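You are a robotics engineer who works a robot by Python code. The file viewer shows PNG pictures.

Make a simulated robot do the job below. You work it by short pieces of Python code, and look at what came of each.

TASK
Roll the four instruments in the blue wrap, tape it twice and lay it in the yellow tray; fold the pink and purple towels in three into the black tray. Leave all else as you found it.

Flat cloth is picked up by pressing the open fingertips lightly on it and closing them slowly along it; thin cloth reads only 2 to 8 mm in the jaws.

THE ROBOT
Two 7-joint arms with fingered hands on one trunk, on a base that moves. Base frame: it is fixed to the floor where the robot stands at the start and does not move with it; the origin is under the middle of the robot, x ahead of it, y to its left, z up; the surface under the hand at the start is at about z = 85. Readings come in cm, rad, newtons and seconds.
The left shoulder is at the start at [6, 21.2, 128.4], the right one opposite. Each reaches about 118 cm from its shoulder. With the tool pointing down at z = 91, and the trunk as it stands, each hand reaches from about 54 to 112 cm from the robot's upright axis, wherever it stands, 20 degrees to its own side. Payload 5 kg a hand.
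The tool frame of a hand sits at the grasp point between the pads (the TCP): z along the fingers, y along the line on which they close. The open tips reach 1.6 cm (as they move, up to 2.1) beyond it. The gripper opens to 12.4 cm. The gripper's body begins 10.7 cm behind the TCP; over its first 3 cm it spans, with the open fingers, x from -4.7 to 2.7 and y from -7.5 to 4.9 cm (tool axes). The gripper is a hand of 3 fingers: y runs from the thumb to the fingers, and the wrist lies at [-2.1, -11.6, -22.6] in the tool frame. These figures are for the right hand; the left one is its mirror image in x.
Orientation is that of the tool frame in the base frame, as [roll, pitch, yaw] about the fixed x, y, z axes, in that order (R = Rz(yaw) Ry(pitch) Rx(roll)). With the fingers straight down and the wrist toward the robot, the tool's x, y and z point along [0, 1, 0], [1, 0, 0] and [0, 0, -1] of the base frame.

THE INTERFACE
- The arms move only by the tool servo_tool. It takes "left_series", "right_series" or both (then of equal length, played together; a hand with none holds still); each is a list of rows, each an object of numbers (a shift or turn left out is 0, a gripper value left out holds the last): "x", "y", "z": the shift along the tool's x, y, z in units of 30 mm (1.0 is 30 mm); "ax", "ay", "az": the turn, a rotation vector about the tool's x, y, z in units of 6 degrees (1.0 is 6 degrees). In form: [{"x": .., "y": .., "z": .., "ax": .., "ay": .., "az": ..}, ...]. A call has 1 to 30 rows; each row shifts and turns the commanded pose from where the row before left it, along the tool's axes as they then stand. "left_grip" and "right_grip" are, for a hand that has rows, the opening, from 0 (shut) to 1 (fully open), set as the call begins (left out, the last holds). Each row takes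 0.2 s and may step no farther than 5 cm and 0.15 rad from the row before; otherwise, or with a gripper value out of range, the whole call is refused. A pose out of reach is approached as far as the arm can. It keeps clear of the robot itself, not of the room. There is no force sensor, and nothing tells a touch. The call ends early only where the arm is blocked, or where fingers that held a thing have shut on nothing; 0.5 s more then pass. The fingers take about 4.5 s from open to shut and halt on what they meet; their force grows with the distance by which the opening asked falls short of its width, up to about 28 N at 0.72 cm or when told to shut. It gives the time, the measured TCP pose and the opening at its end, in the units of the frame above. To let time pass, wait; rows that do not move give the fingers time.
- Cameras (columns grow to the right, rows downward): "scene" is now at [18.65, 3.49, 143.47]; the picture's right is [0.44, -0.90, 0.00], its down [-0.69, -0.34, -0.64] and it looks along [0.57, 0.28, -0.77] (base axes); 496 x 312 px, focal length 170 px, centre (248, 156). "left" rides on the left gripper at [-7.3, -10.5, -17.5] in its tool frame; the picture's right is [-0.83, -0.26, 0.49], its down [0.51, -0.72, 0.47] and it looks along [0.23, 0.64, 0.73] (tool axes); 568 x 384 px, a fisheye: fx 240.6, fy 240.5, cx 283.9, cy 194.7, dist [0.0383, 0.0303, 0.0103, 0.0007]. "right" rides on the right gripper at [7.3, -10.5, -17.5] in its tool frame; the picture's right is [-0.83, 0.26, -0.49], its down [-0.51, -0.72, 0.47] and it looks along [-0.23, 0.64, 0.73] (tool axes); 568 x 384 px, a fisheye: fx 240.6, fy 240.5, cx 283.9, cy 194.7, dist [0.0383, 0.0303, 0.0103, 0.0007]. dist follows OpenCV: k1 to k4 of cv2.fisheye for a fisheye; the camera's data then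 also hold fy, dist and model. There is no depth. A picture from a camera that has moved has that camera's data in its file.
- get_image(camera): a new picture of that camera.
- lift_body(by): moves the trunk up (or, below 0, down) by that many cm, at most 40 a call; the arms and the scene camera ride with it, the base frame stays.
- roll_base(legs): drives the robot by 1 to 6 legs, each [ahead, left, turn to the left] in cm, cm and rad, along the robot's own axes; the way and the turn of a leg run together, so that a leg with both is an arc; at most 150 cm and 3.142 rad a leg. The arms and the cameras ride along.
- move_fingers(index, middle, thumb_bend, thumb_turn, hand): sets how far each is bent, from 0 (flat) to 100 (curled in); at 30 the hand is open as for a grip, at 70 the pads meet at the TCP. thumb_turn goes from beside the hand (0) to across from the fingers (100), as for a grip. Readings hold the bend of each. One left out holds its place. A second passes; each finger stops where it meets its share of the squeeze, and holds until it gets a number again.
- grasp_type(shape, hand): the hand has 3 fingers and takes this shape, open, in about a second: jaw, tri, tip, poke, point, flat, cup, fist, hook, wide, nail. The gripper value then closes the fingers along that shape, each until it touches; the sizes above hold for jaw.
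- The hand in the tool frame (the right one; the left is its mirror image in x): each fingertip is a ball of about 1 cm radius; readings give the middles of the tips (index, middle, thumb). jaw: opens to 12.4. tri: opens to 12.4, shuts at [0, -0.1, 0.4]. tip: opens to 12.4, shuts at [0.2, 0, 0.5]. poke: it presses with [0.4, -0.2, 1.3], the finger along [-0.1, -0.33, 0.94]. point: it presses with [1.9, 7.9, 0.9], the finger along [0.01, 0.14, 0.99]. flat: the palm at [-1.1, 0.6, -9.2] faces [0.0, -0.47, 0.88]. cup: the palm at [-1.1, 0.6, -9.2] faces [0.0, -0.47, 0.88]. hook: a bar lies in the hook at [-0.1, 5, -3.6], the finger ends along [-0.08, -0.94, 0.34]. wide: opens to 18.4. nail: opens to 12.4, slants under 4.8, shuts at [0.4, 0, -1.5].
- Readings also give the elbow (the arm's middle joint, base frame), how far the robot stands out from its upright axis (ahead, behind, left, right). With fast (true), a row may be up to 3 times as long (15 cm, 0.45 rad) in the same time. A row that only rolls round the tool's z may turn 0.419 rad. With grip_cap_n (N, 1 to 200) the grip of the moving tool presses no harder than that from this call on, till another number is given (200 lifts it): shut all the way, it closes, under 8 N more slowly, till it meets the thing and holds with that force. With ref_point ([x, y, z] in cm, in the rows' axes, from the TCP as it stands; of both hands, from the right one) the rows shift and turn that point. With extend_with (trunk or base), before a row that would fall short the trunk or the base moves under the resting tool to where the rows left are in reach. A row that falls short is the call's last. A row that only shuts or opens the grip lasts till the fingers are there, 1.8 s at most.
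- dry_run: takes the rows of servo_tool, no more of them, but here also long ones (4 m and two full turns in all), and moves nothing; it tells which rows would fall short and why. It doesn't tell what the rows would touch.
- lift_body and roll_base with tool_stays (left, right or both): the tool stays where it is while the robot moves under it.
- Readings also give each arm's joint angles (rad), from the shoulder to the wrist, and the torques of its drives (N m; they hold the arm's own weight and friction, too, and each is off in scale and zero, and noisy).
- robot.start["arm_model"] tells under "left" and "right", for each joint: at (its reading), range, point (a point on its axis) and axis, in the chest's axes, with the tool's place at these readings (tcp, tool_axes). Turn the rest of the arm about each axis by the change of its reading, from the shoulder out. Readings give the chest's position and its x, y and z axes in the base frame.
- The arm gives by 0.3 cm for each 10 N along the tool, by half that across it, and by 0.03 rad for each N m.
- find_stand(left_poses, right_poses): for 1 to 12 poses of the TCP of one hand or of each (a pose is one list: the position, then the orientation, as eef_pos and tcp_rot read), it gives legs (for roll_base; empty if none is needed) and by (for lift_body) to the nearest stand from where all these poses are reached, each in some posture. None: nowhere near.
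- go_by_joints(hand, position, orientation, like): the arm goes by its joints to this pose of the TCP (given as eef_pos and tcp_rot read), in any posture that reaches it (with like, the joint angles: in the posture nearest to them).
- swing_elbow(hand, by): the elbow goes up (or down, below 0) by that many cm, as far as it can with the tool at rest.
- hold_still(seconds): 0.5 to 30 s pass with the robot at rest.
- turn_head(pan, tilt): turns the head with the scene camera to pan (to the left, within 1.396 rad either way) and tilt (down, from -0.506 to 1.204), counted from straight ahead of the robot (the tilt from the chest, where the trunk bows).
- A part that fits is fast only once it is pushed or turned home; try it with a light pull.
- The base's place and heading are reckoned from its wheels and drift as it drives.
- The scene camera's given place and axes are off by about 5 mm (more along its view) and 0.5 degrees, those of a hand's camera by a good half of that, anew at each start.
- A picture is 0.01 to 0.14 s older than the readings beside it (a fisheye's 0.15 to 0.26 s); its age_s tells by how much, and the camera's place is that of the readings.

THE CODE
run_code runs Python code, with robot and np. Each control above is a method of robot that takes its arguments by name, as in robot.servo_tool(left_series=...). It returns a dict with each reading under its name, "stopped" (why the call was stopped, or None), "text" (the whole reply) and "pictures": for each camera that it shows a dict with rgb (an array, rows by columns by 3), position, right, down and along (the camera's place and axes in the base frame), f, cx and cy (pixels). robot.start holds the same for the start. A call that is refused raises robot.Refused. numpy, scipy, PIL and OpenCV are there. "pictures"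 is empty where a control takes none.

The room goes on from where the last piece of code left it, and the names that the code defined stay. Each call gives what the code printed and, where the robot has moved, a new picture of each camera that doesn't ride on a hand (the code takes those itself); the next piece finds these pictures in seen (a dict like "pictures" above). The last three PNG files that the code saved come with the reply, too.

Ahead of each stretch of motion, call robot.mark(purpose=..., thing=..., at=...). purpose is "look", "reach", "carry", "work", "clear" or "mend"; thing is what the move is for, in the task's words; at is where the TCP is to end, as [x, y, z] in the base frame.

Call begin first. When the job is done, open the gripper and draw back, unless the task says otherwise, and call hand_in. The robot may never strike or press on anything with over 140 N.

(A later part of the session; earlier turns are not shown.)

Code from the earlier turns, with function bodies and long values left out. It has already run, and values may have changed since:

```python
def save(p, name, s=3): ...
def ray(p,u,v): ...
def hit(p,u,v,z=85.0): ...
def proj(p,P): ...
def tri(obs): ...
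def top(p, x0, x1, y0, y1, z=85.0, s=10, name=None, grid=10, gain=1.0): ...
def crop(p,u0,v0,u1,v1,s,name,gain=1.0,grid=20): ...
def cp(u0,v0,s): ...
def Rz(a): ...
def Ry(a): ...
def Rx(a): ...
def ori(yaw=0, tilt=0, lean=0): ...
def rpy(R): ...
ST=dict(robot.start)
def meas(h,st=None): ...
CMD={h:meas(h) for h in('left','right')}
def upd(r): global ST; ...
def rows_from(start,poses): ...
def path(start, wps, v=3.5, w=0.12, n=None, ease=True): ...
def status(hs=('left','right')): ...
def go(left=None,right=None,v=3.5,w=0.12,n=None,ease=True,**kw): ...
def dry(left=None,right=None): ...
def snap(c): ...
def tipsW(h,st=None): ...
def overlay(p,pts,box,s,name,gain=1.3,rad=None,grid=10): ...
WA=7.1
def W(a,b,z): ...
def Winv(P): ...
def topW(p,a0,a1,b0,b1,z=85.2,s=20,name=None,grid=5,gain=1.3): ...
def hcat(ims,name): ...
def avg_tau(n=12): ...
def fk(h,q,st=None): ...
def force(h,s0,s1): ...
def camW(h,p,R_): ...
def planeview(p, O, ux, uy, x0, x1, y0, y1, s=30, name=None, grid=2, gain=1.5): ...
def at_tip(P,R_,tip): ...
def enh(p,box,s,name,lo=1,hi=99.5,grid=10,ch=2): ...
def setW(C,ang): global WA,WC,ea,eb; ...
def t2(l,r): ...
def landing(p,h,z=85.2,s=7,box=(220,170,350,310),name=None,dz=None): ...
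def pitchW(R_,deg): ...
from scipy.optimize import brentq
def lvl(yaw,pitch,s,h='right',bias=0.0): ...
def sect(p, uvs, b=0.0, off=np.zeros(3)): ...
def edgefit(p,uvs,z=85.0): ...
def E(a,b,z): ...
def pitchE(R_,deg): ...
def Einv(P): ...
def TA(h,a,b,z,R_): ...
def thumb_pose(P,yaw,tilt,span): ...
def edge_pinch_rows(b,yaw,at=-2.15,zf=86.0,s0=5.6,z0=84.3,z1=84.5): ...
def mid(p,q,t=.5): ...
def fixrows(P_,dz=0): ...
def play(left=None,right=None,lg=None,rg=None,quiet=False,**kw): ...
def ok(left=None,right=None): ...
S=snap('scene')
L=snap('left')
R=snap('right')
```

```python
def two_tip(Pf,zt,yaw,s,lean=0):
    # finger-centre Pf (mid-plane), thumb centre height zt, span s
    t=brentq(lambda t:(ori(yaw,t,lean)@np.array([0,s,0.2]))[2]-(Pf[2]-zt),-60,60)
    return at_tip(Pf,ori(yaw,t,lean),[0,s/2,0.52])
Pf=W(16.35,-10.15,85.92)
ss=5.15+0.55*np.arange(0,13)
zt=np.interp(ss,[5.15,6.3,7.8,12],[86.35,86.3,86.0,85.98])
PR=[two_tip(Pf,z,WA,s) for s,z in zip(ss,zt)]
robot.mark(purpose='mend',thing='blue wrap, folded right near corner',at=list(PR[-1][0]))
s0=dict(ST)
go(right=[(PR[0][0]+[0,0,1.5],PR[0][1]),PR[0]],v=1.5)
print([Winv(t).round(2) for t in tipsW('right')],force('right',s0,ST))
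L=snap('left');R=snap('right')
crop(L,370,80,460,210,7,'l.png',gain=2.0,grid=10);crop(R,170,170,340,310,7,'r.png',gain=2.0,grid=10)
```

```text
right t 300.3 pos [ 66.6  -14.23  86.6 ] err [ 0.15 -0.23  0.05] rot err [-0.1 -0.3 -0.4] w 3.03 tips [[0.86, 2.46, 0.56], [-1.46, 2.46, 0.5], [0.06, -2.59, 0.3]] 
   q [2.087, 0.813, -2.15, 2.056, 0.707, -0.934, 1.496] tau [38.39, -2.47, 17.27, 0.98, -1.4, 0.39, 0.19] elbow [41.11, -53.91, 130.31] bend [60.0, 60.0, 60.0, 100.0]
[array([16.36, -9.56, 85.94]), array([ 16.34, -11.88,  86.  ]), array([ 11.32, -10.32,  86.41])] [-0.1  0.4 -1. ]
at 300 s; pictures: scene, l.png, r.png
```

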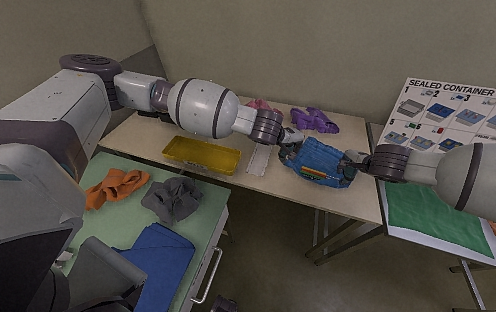

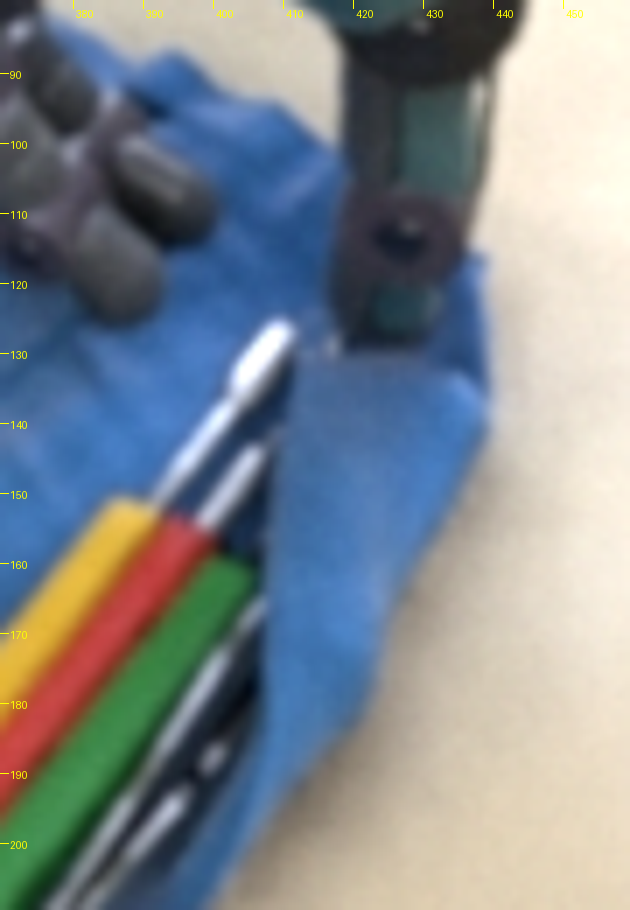

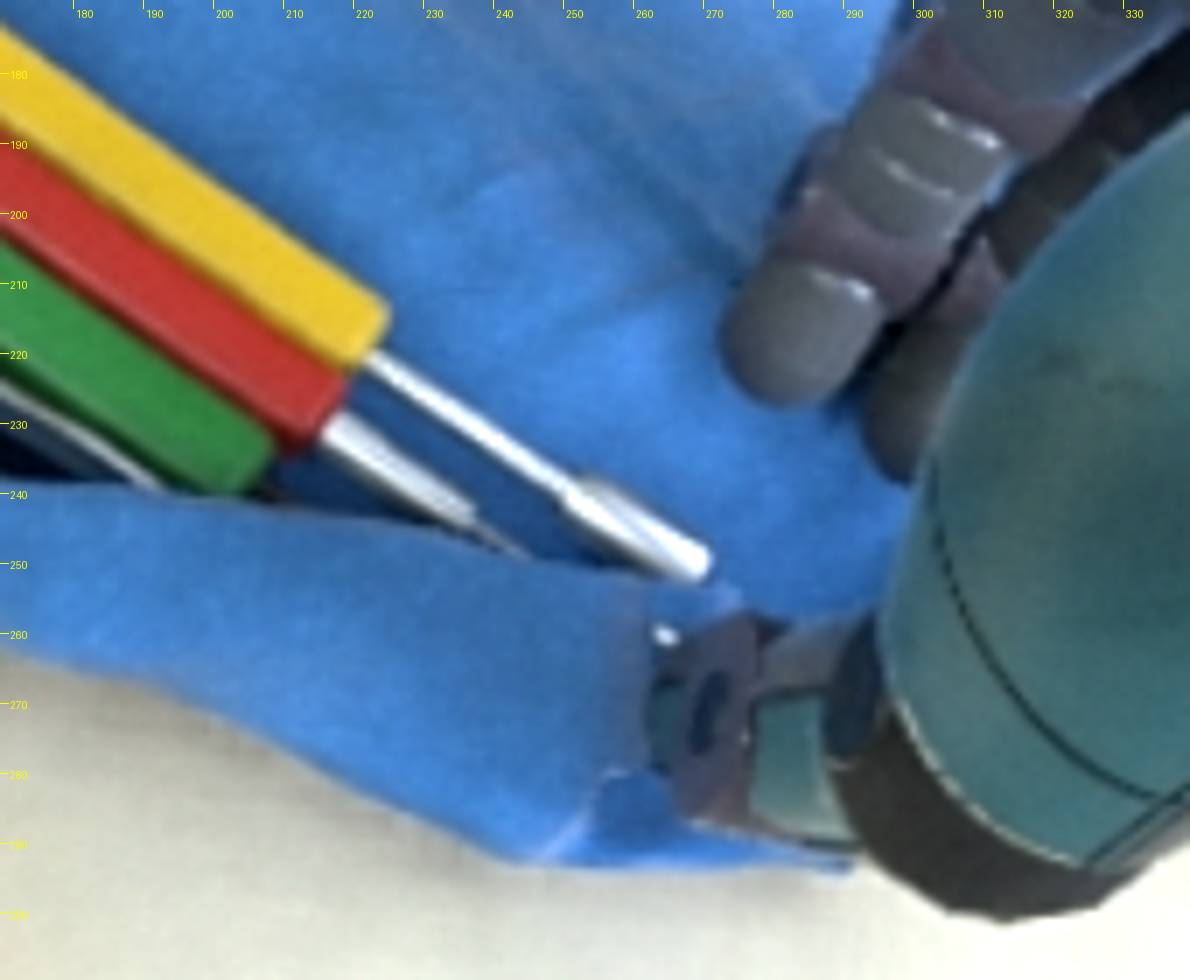

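```python
PRb=[(p+[0,0,-0.1],Q) for p,Q in PR]
robot.mark(purpose='mend',thing='blue wrap, folded right near corner',at=list(PRb[-1][0]))
play(right=PRb[1:],rg=0.785)
print([Winv(t).round(2) for t in tipsW('right')],force('right',s0,ST))
L=snap('left');R=snap('right')
hcat([topW(L,-2,38,-24,18,85.4,18,gain=1.6),topW(R,-2,38,-24,18,85.4,18,gain=1.6)],'t.png')
crop(L,280,70,480,290,5,'l.png',gain=2.0,grid=10);crop(R,90,130,340,340,5,'r.png',gain=2.0,grid=10)
```

```text
right t 303.0 pos [ 63.29 -14.63  86.4 ] err [ 0.14 -0.14  0.13] rot err [ 0.  -0.  -0.4] w 9.69 tips [[0.87, 5.77, 0.47], [-1.45, 5.77, 0.53], [0.05, -5.99, 0.36]] 
   q [2.053, 0.867, -2.15, 2.155, 0.562, -0.988, 1.578] tau [33.77, -0.49, 15.58, 3.75, -1.23, -0.12, 0.17] elbow [39.31, -55.72, 129.09] bend [39.0, 39.0, 39.0, 99.0]
[array([16.36, -9.48, 86.  ]), array([ 16.35, -11.8 ,  85.94]), array([  4.6 , -10.21,  85.96])] [ 2.4  2.4 -0.6]
at 303 s; pictures: scene, t.png, l.png, r.png
```

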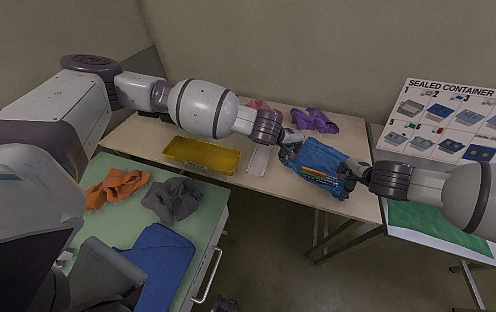

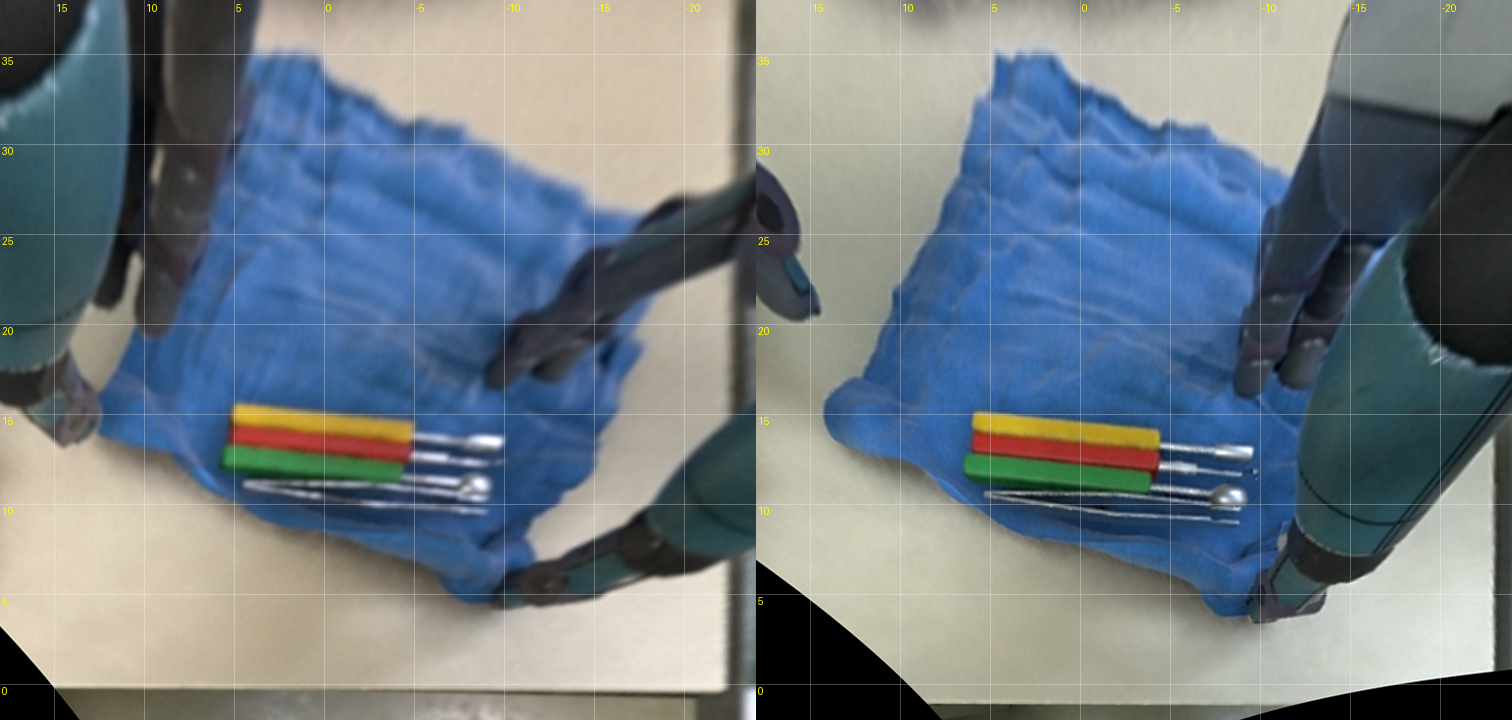

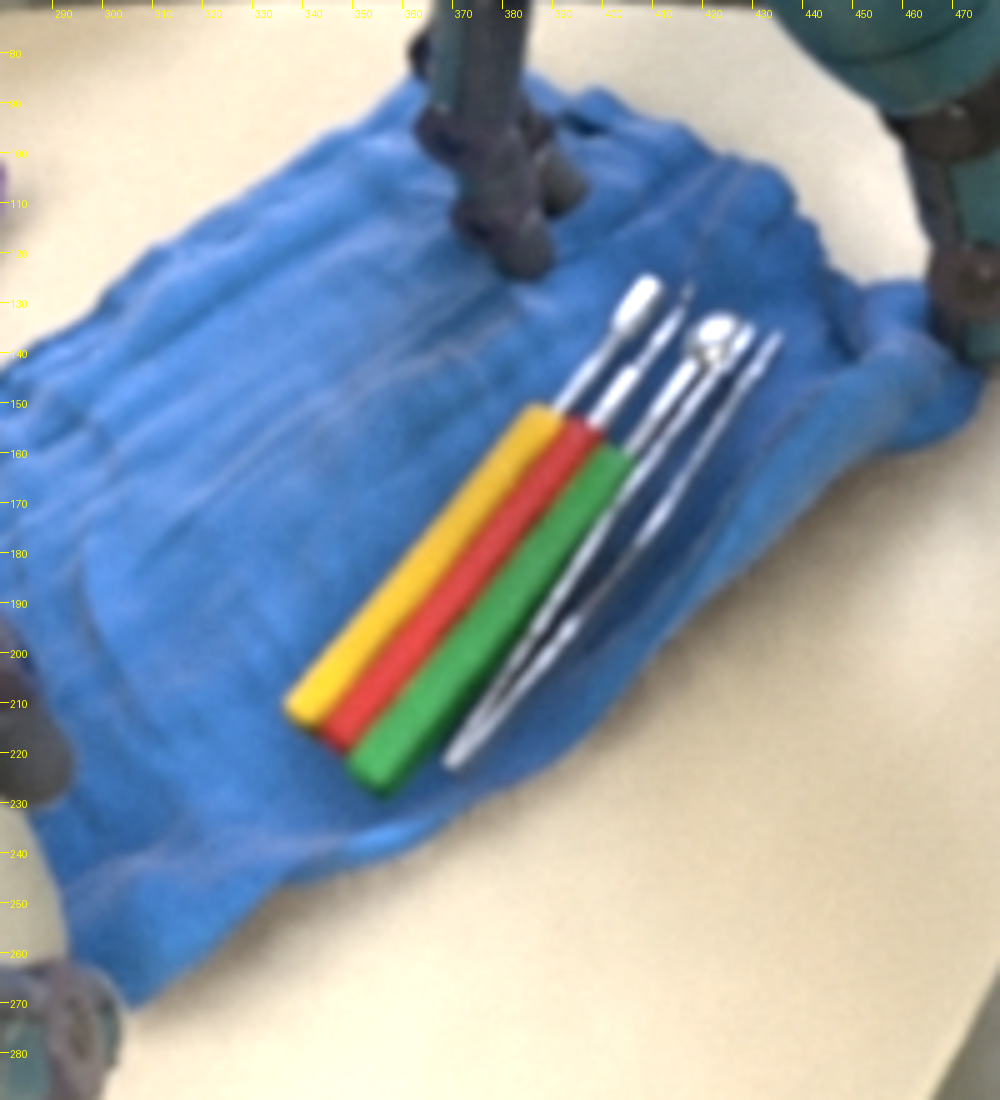

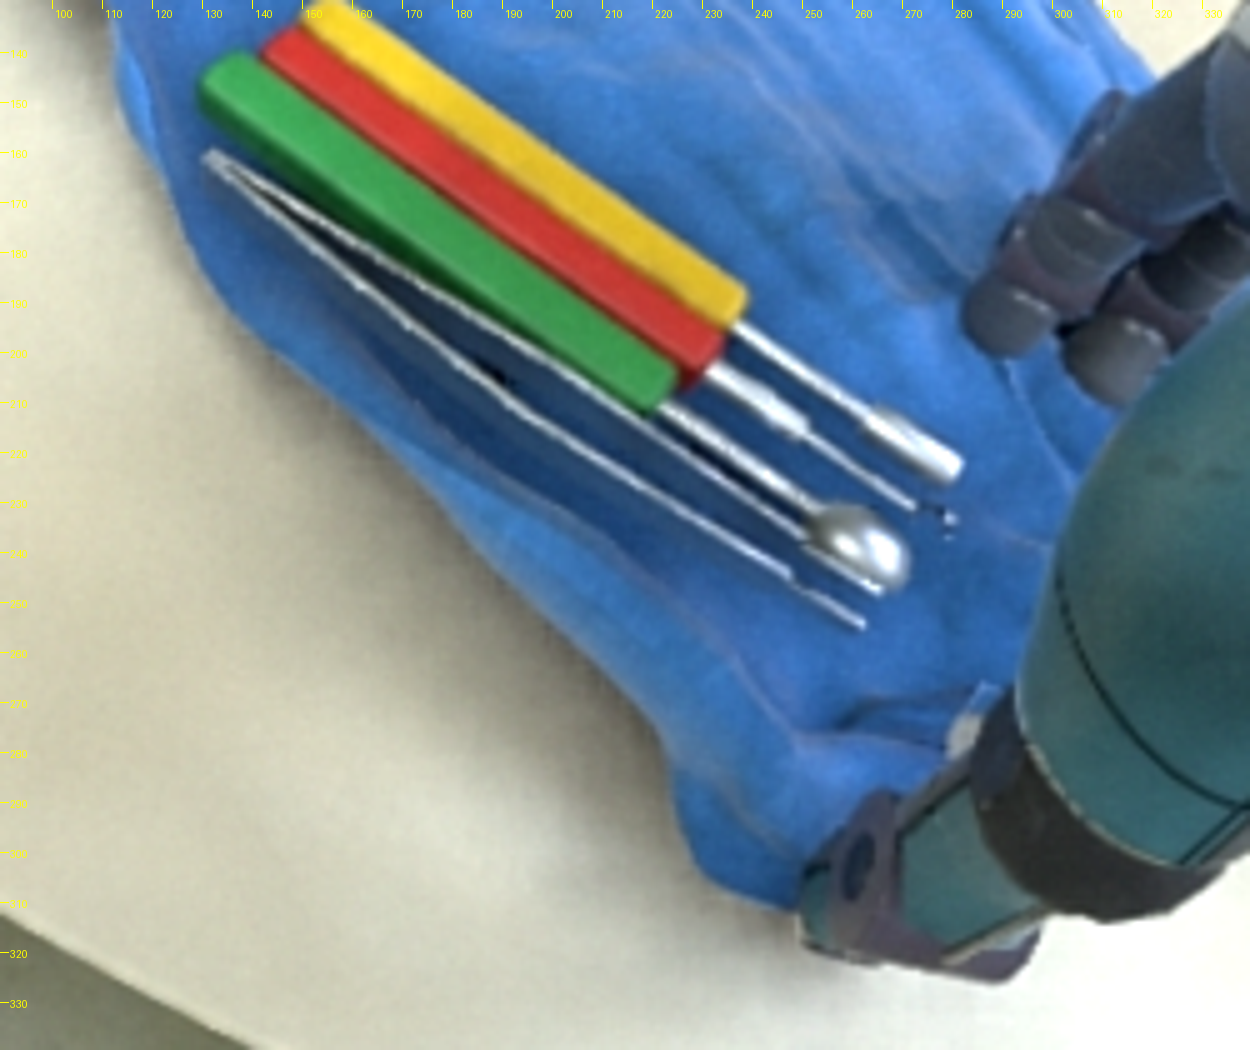

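```python
crop(R,80,70,200,200,9,'r.png',gain=2.2,grid=10);crop(L,270,190,420,300,8,'l.png',gain=2.2,grid=10)
S=snap('scene');crop(S,275,140,365,205,12,'s.png',gain=1.6,grid=10)
```

```text
at 303 s; pictures: r.png, l.png, s.png
```

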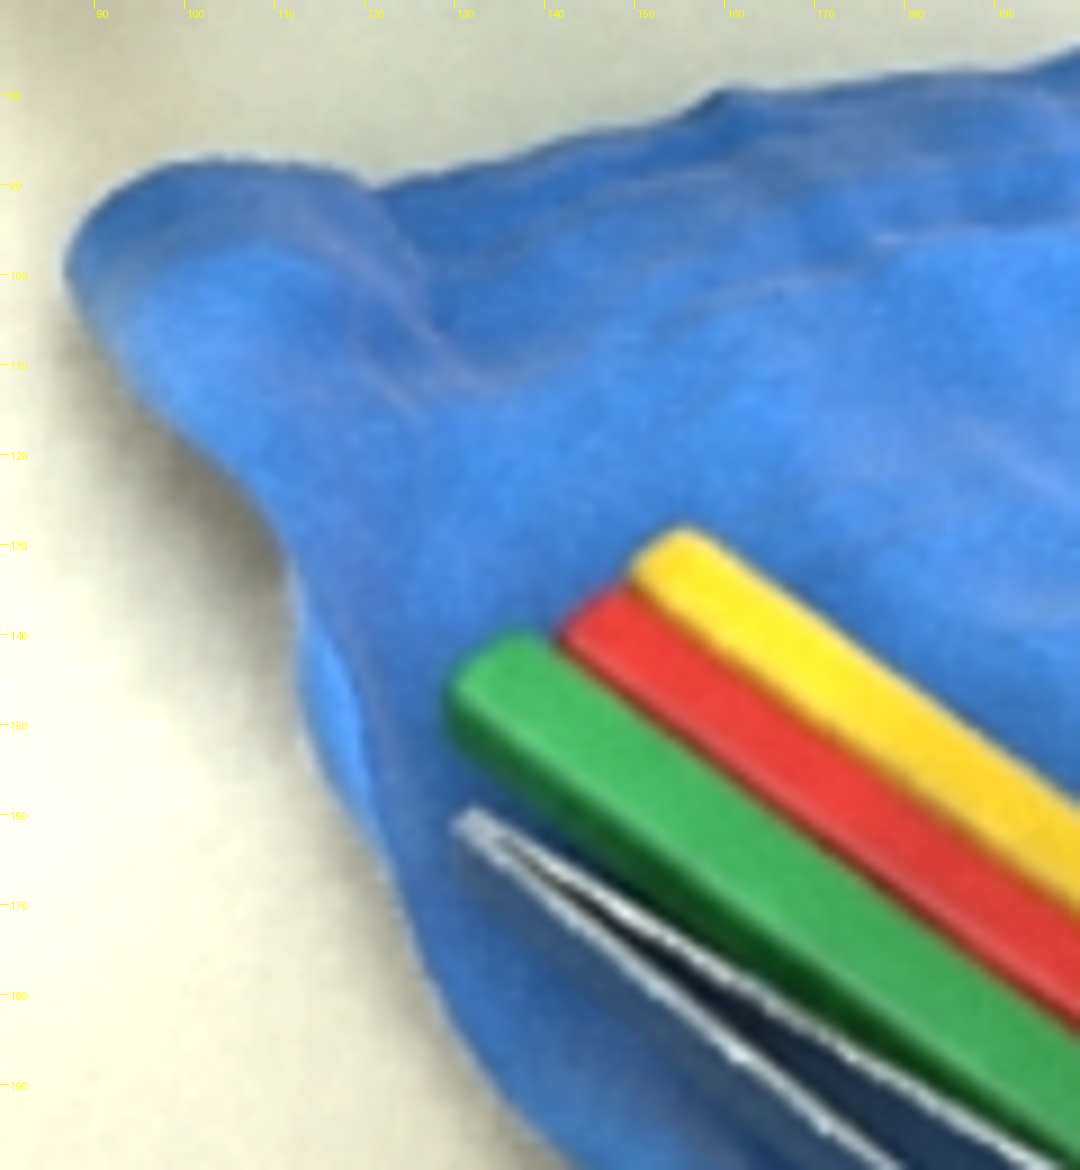

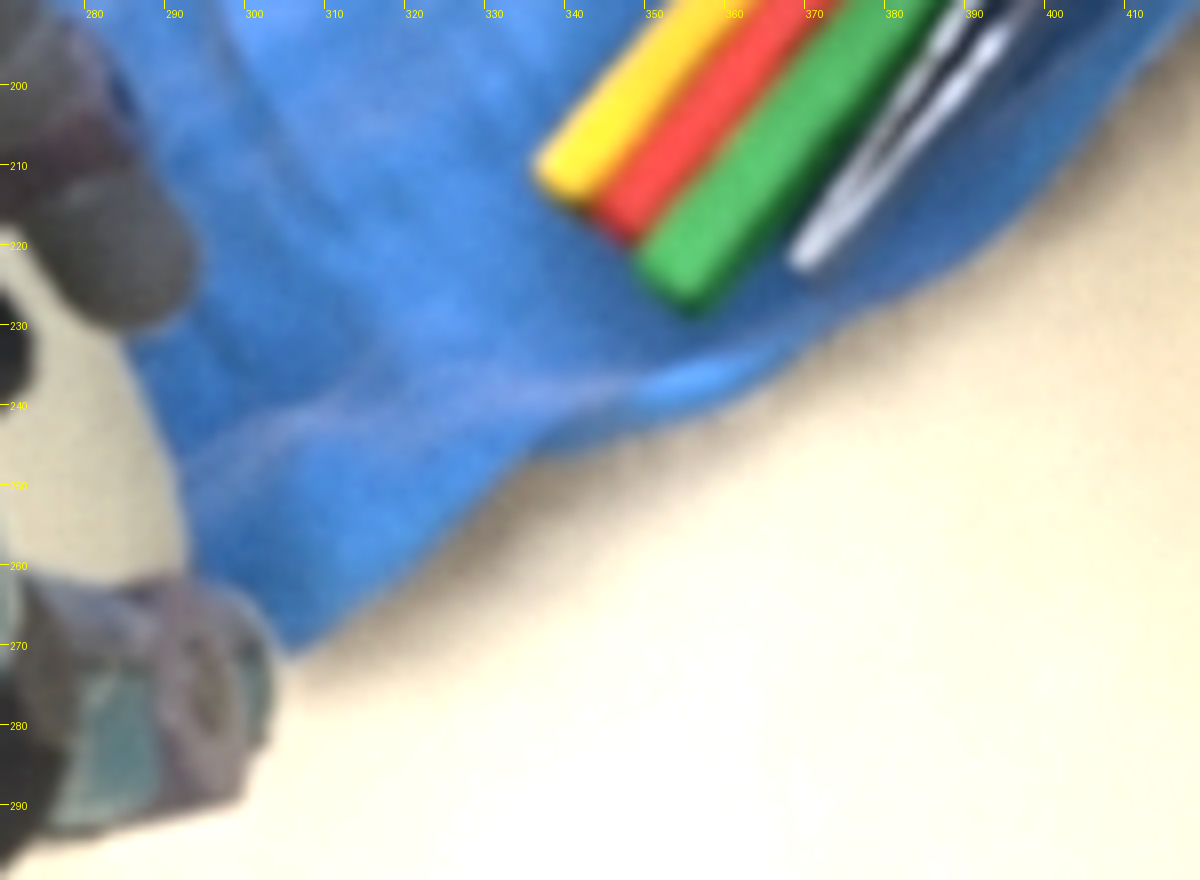

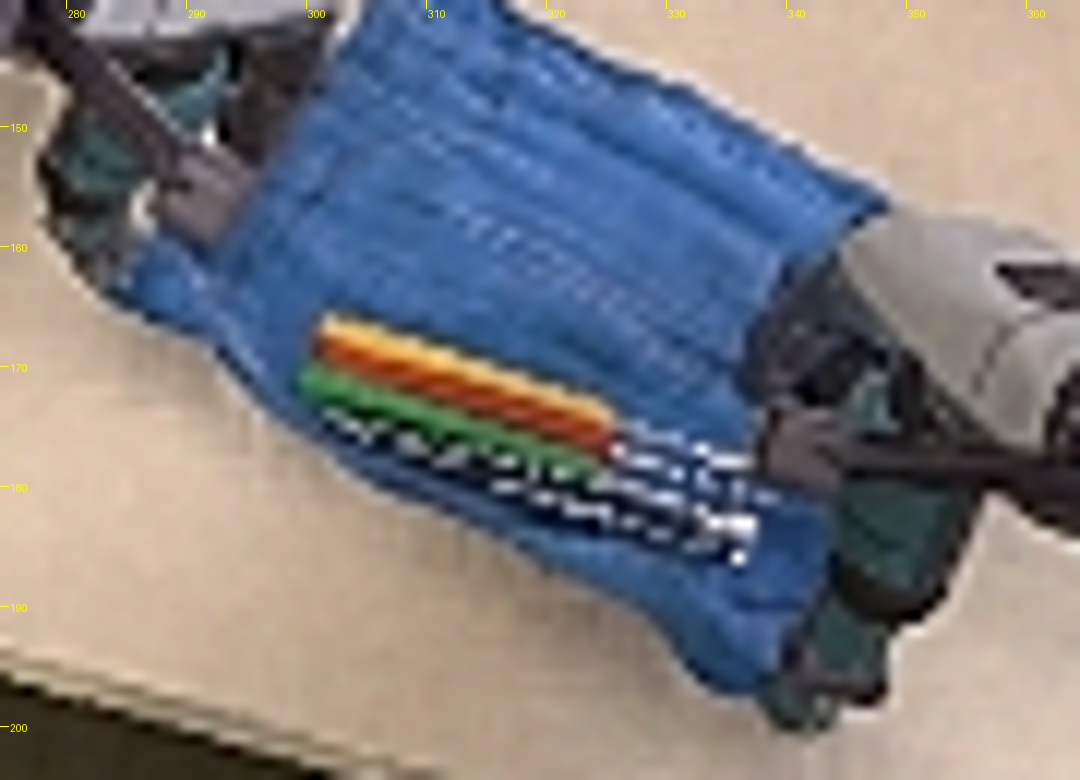

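```python
Q=ori(WA-20,36)
pl=at_tip(W(9.6,12.6,87.0),Q,[0,-2.6,0.3])
robot.mark(purpose='reach',thing='blue wrap, left near corner',at=list(pl[0]))
print(camW('left',*pl))
pm=mid(CMD['left'],pl,0.6);pm=(pm[0]+[0,0,1.0],pm[1])
if ok(left=[pm,pl]): go(left=[pm,pl])
L=snap('left');save(L,'l.png',2);crop(L,250,170,420,300,7,'l2.png',gain=2.2,grid=10)
```

```text
[-8.73414958 11.50458698 96.75699901]
left t 304.9 pos [60.7   7.66 88.85] err [-0.12  0.16  0.08] rot err [ 0.2 -0.   0.1] w 3.08 tips [[-0.8, 2.57, 0.5], [1.62, 2.54, 0.48], [-0.02, -2.58, 0.27]] 
   q [1.443, 0.908, -1.768, 2.313, -0.419, -1.267, 1.695] tau [26.02, 7.0, 13.21, 8.32, -1.56, -0.47, 0.33] elbow [33.51, 56.7, 111.41] bend [60.0, 60.0, 60.0, 100.0]
at 305 s; pictures: scene, l.png, l2.png
```

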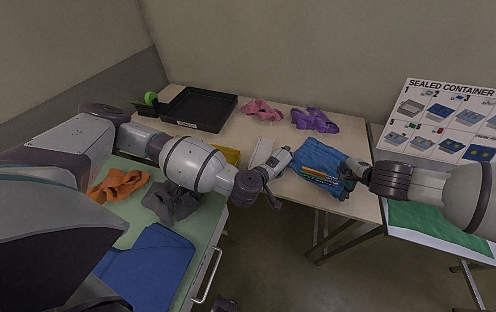

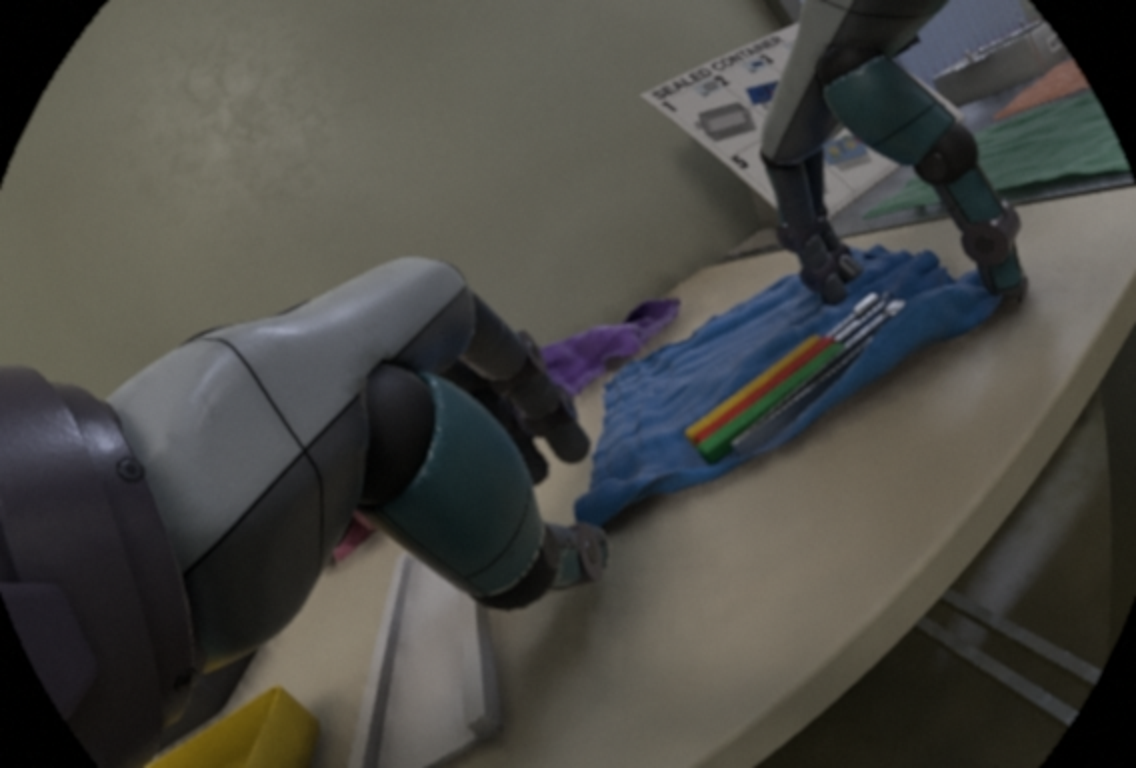

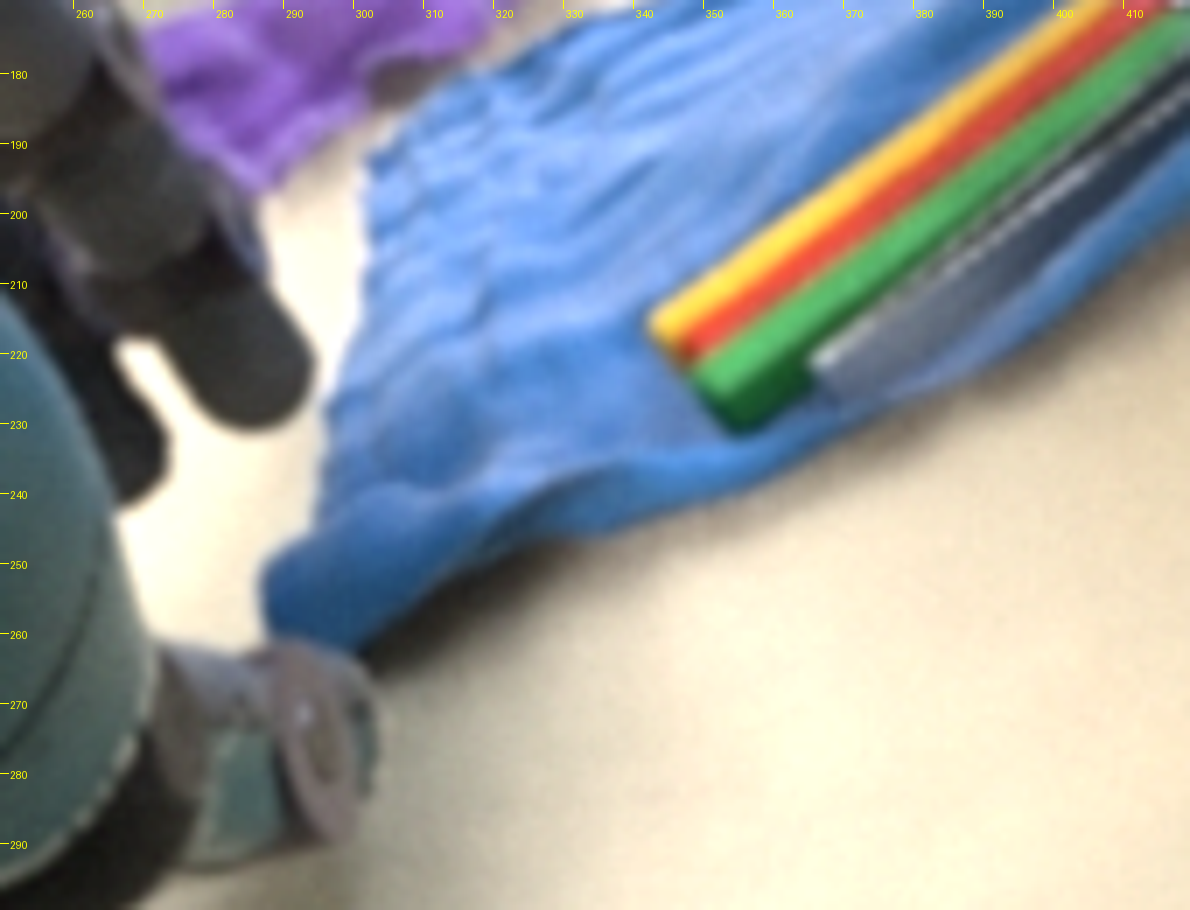

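```python
Q=ori(WA-18,1.0)
pp=(W(13.75,10.9,86.42),Q)
robot.mark(purpose='mend',thing='blue wrap, left near corner',at=list(pp[0]))
go(left=[(W(13.2,11.1,88.8),ori(WA-18,8)),(pp[0]+[0,0,0.8],Q),pp],v=2.0)
print([Winv(t).round(2) for t in tipsW('left')])
L=snap('left');R=snap('right')
crop(L,230,170,420,310,6,'l.png',gain=2.2,grid=10);crop(R,40,20,240,200,5,'r.png',gain=2.0,grid=10)
```

```text
left t 306.9 pos [63.16  6.95 86.54] err [-0.13  0.14  0.12] rot err [-0.  -0.1  0.3] w 3.09 tips [[-0.8, 2.57, 0.5], [1.62, 2.54, 0.48], [-0.02, -2.58, 0.27]] 
   q [1.679, 0.796, -1.702, 2.135, 0.548, -1.222, 1.4] tau [32.4, 3.22, 15.35, 4.54, -0.81, -0.05, 0.08] elbow [40.28, 52.89, 117.59] bend [60.0, 60.0, 60.0, 100.0]
[array([15.86,  9.51, 86.09]), array([16.56, 11.82, 86.11]), array([11.19, 11.82, 86.22])]
at 307 s; pictures: scene, l.png, r.png
```

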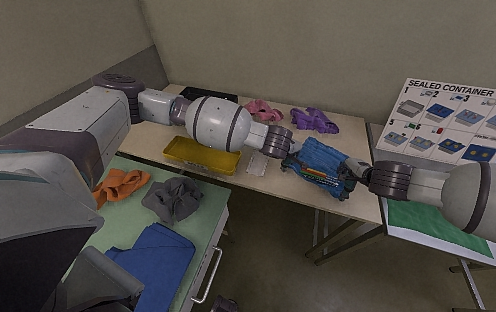

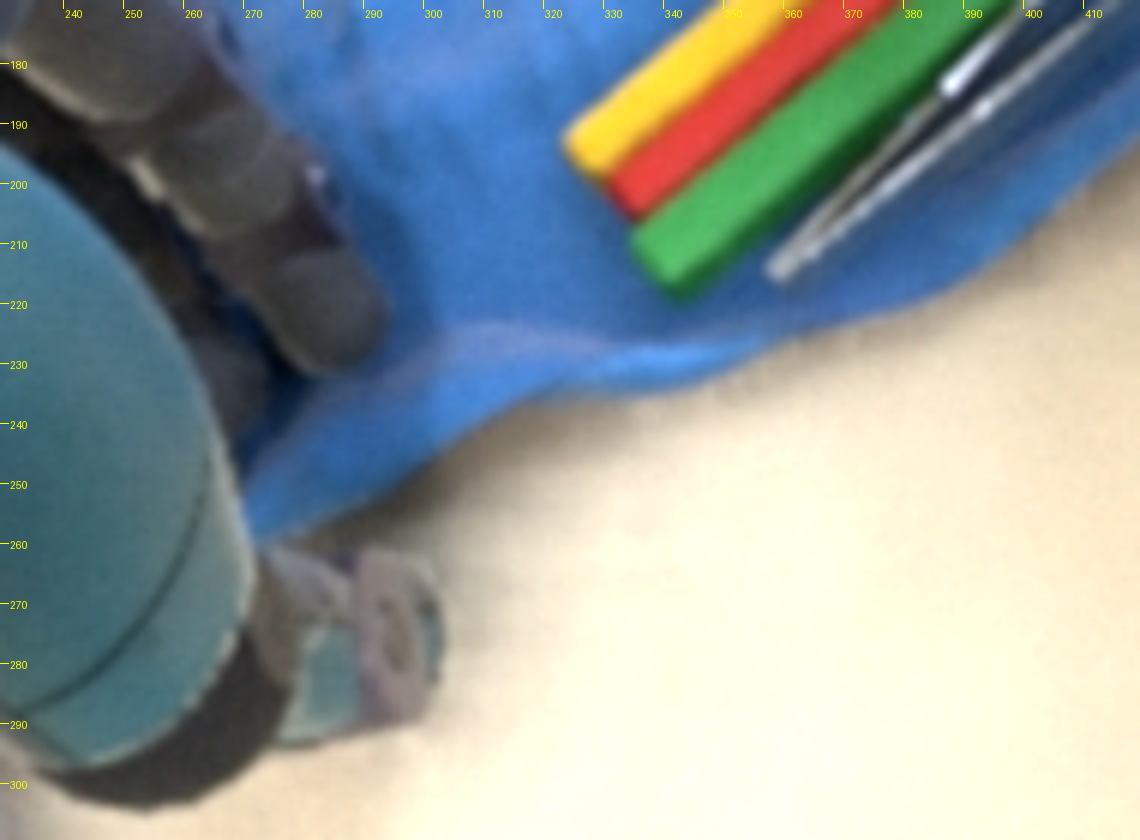

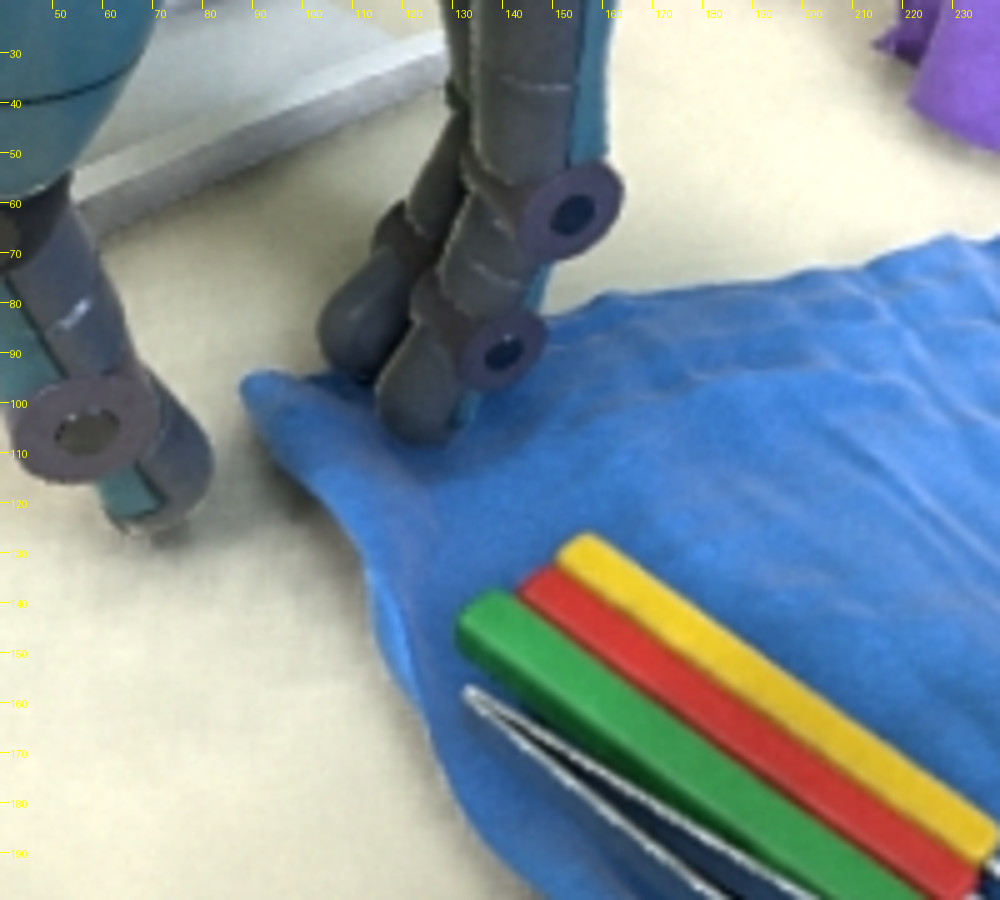

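```python
robot.mark(purpose='mend',thing='blue wrap, left near corner',at=list(W(14.2,10.2,90.5)))
p0=(W(13.75,10.9,86.36),ori(WA-18,1.0))
play(left=[p0]*7,lg=0,grip_cap_n=20)
go(left=[(W(14.0,10.3,89.2),ori(WA-18,1.0))],v=1.0)
L=snap('left');R=snap('right')
crop(L,230,170,420,310,6,'l.png',gain=2.2,grid=10);crop(R,40,20,240,200,5,'r.png',gain=2.0,grid=10)
S=snap('scene');crop(S,275,140,365,205,12,'s.png',gain=1.6,grid=10)
```

```text
left t 310.3 pos [63.18  6.91 86.63] err [-0.11  0.1   0.27] rot err [-0.1 -0.1  0.3] w 0.0 tips [[-0.48, 0.49, 0.49], [1.56, 0.08, 0.39], [0.15, -1.13, 0.42]] 
   q [1.681, 0.796, -1.7, 2.135, 0.55, -1.222, 1.4] tau [29.64, 4.46, 14.94, 3.14, -0.6, 0.04, 0.14] elbow [40.3, 52.89, 117.7] bend [68.0, 71.0, 70.0, 100.0]
left t 311.7 pos [63.55  6.46 89.23] err [-0.07  0.2   0.03] rot err [-0.  -0.2  0.3] w 0.0 tips [[-0.48, 0.49, 0.49], [1.56, 0.08, 0.39], [0.15, -1.13, 0.42]] 
   q [1.705, 0.792, -1.67, 2.15, 0.593, -1.253, 1.382] tau [32.96, 2.54, 16.14, 3.62, -0.96, 0.33, 0.28] elbow [40.81, 52.7, 118.61] bend [68.0, 71.0, 70.0, 100.0]
at 312 s; pictures: scene, l.png, r.png, s.png
```

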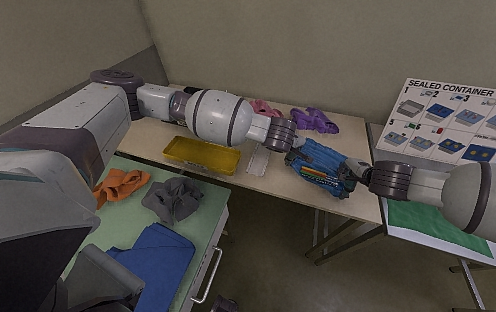

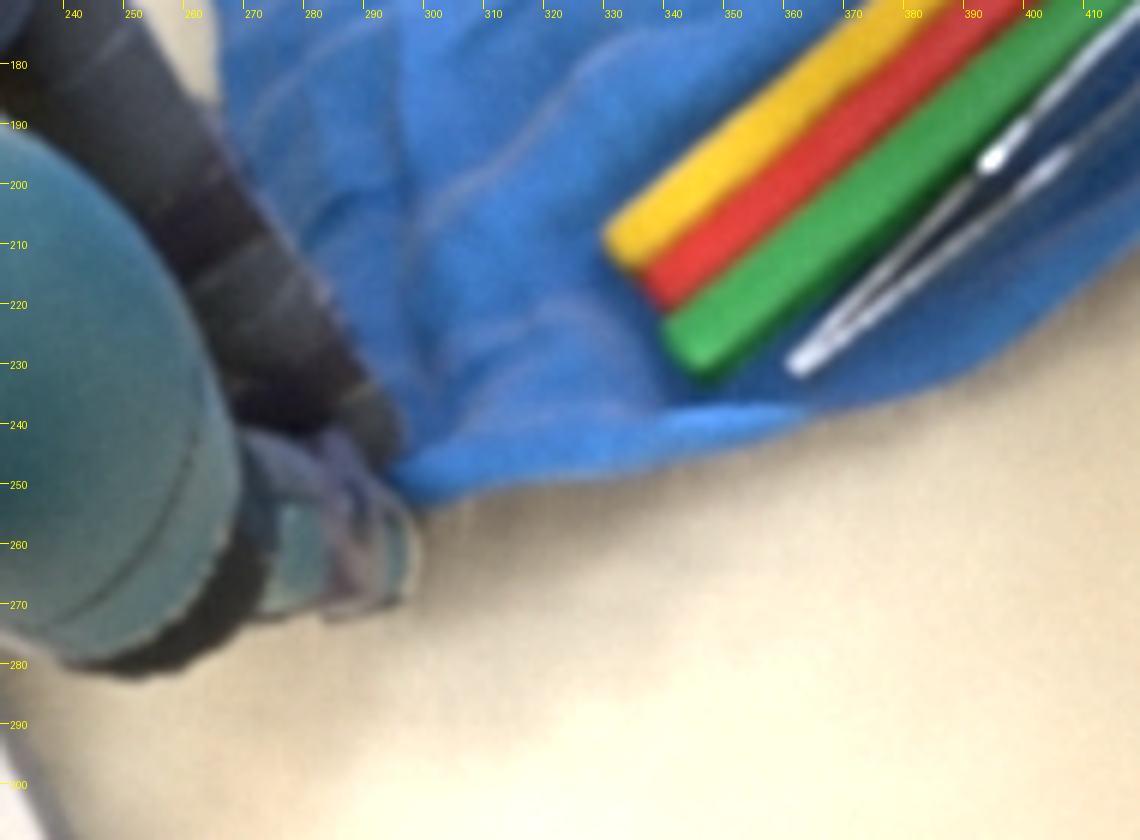

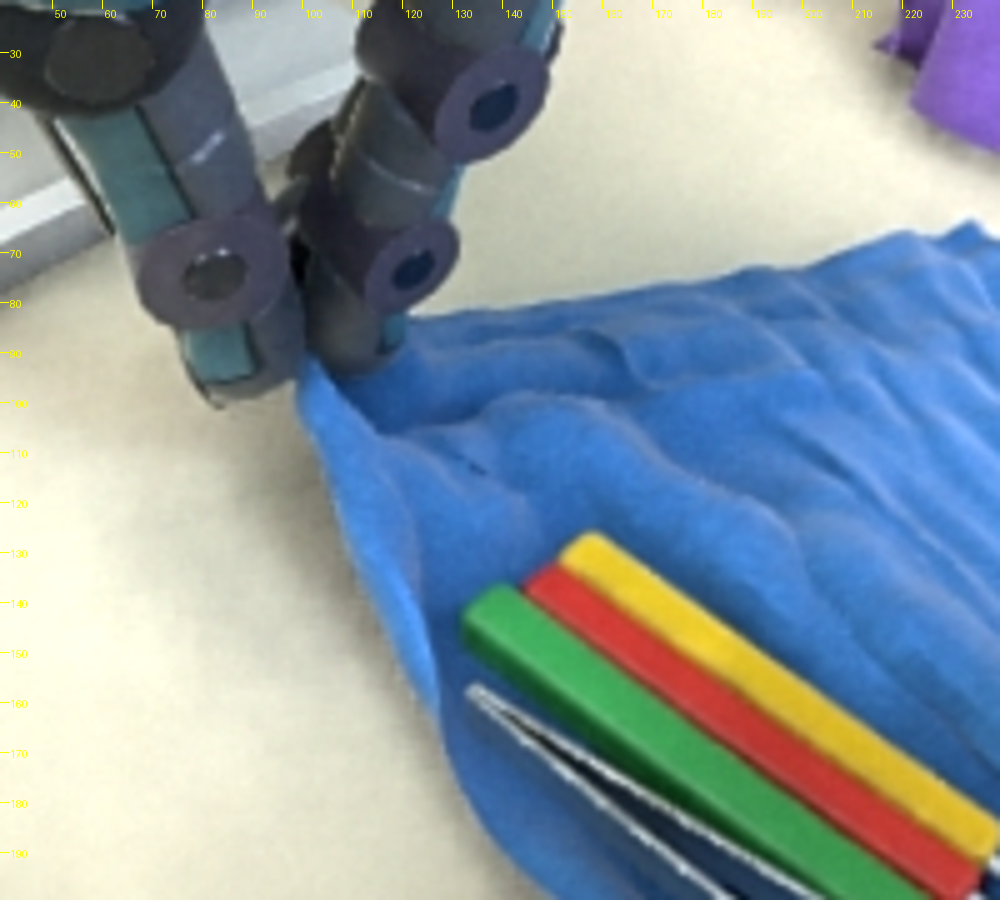

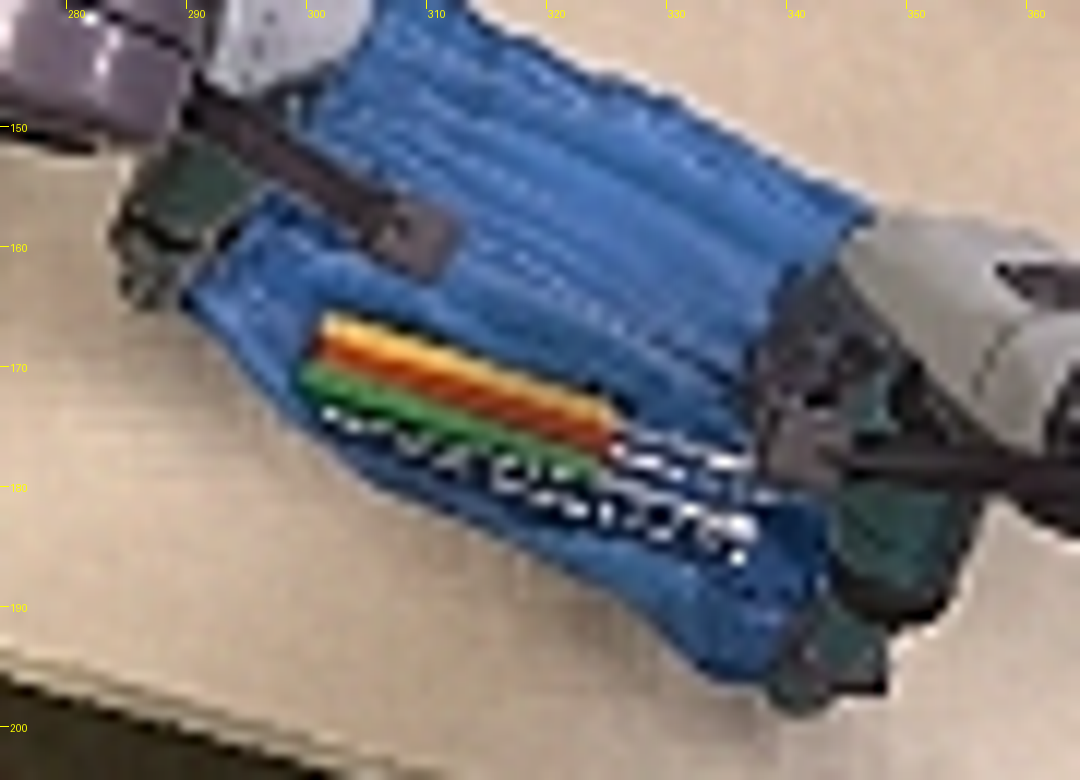

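```python
robot.mark(purpose='mend',thing='blue wrap, left near corner',at=list(W(15.8,8.9,92.3)))
go(left=[(W(14.8,9.8,90.9),ori(WA-22,1.0)),(W(15.8,8.9,92.3),ori(WA-25,1.0))],v=0.6)
L=snap('left');R=snap('right')
crop(L,230,120,480,310,5,'l.png',gain=2.2,grid=10);crop(R,40,20,320,330,4,'r.png',gain=2.0,grid=10)
S=snap('scene');crop(S,275,140,365,205,12,'s.png',gain=1.6,grid=10)
```

```text
left t 313.9 pos [65.52  5.35 92.32] err [-0.09  0.21  0.02] rot err [ 0.1 -0.   0.3] w 0.0 tips [[-0.48, 0.49, 0.49], [1.56, 0.08, 0.39], [0.14, -1.16, 0.48]] 
   q [1.775, 0.789, -1.66, 2.114, 0.705, -1.168, 1.232] tau [35.41, 3.89, 18.61, 3.1, -0.91, 0.47, 0.27] elbow [41.49, 52.59, 120.89] bend [68.0, 71.0, 70.0, 100.0]
at 314 s; pictures: scene, l.png, r.png, s.png
```

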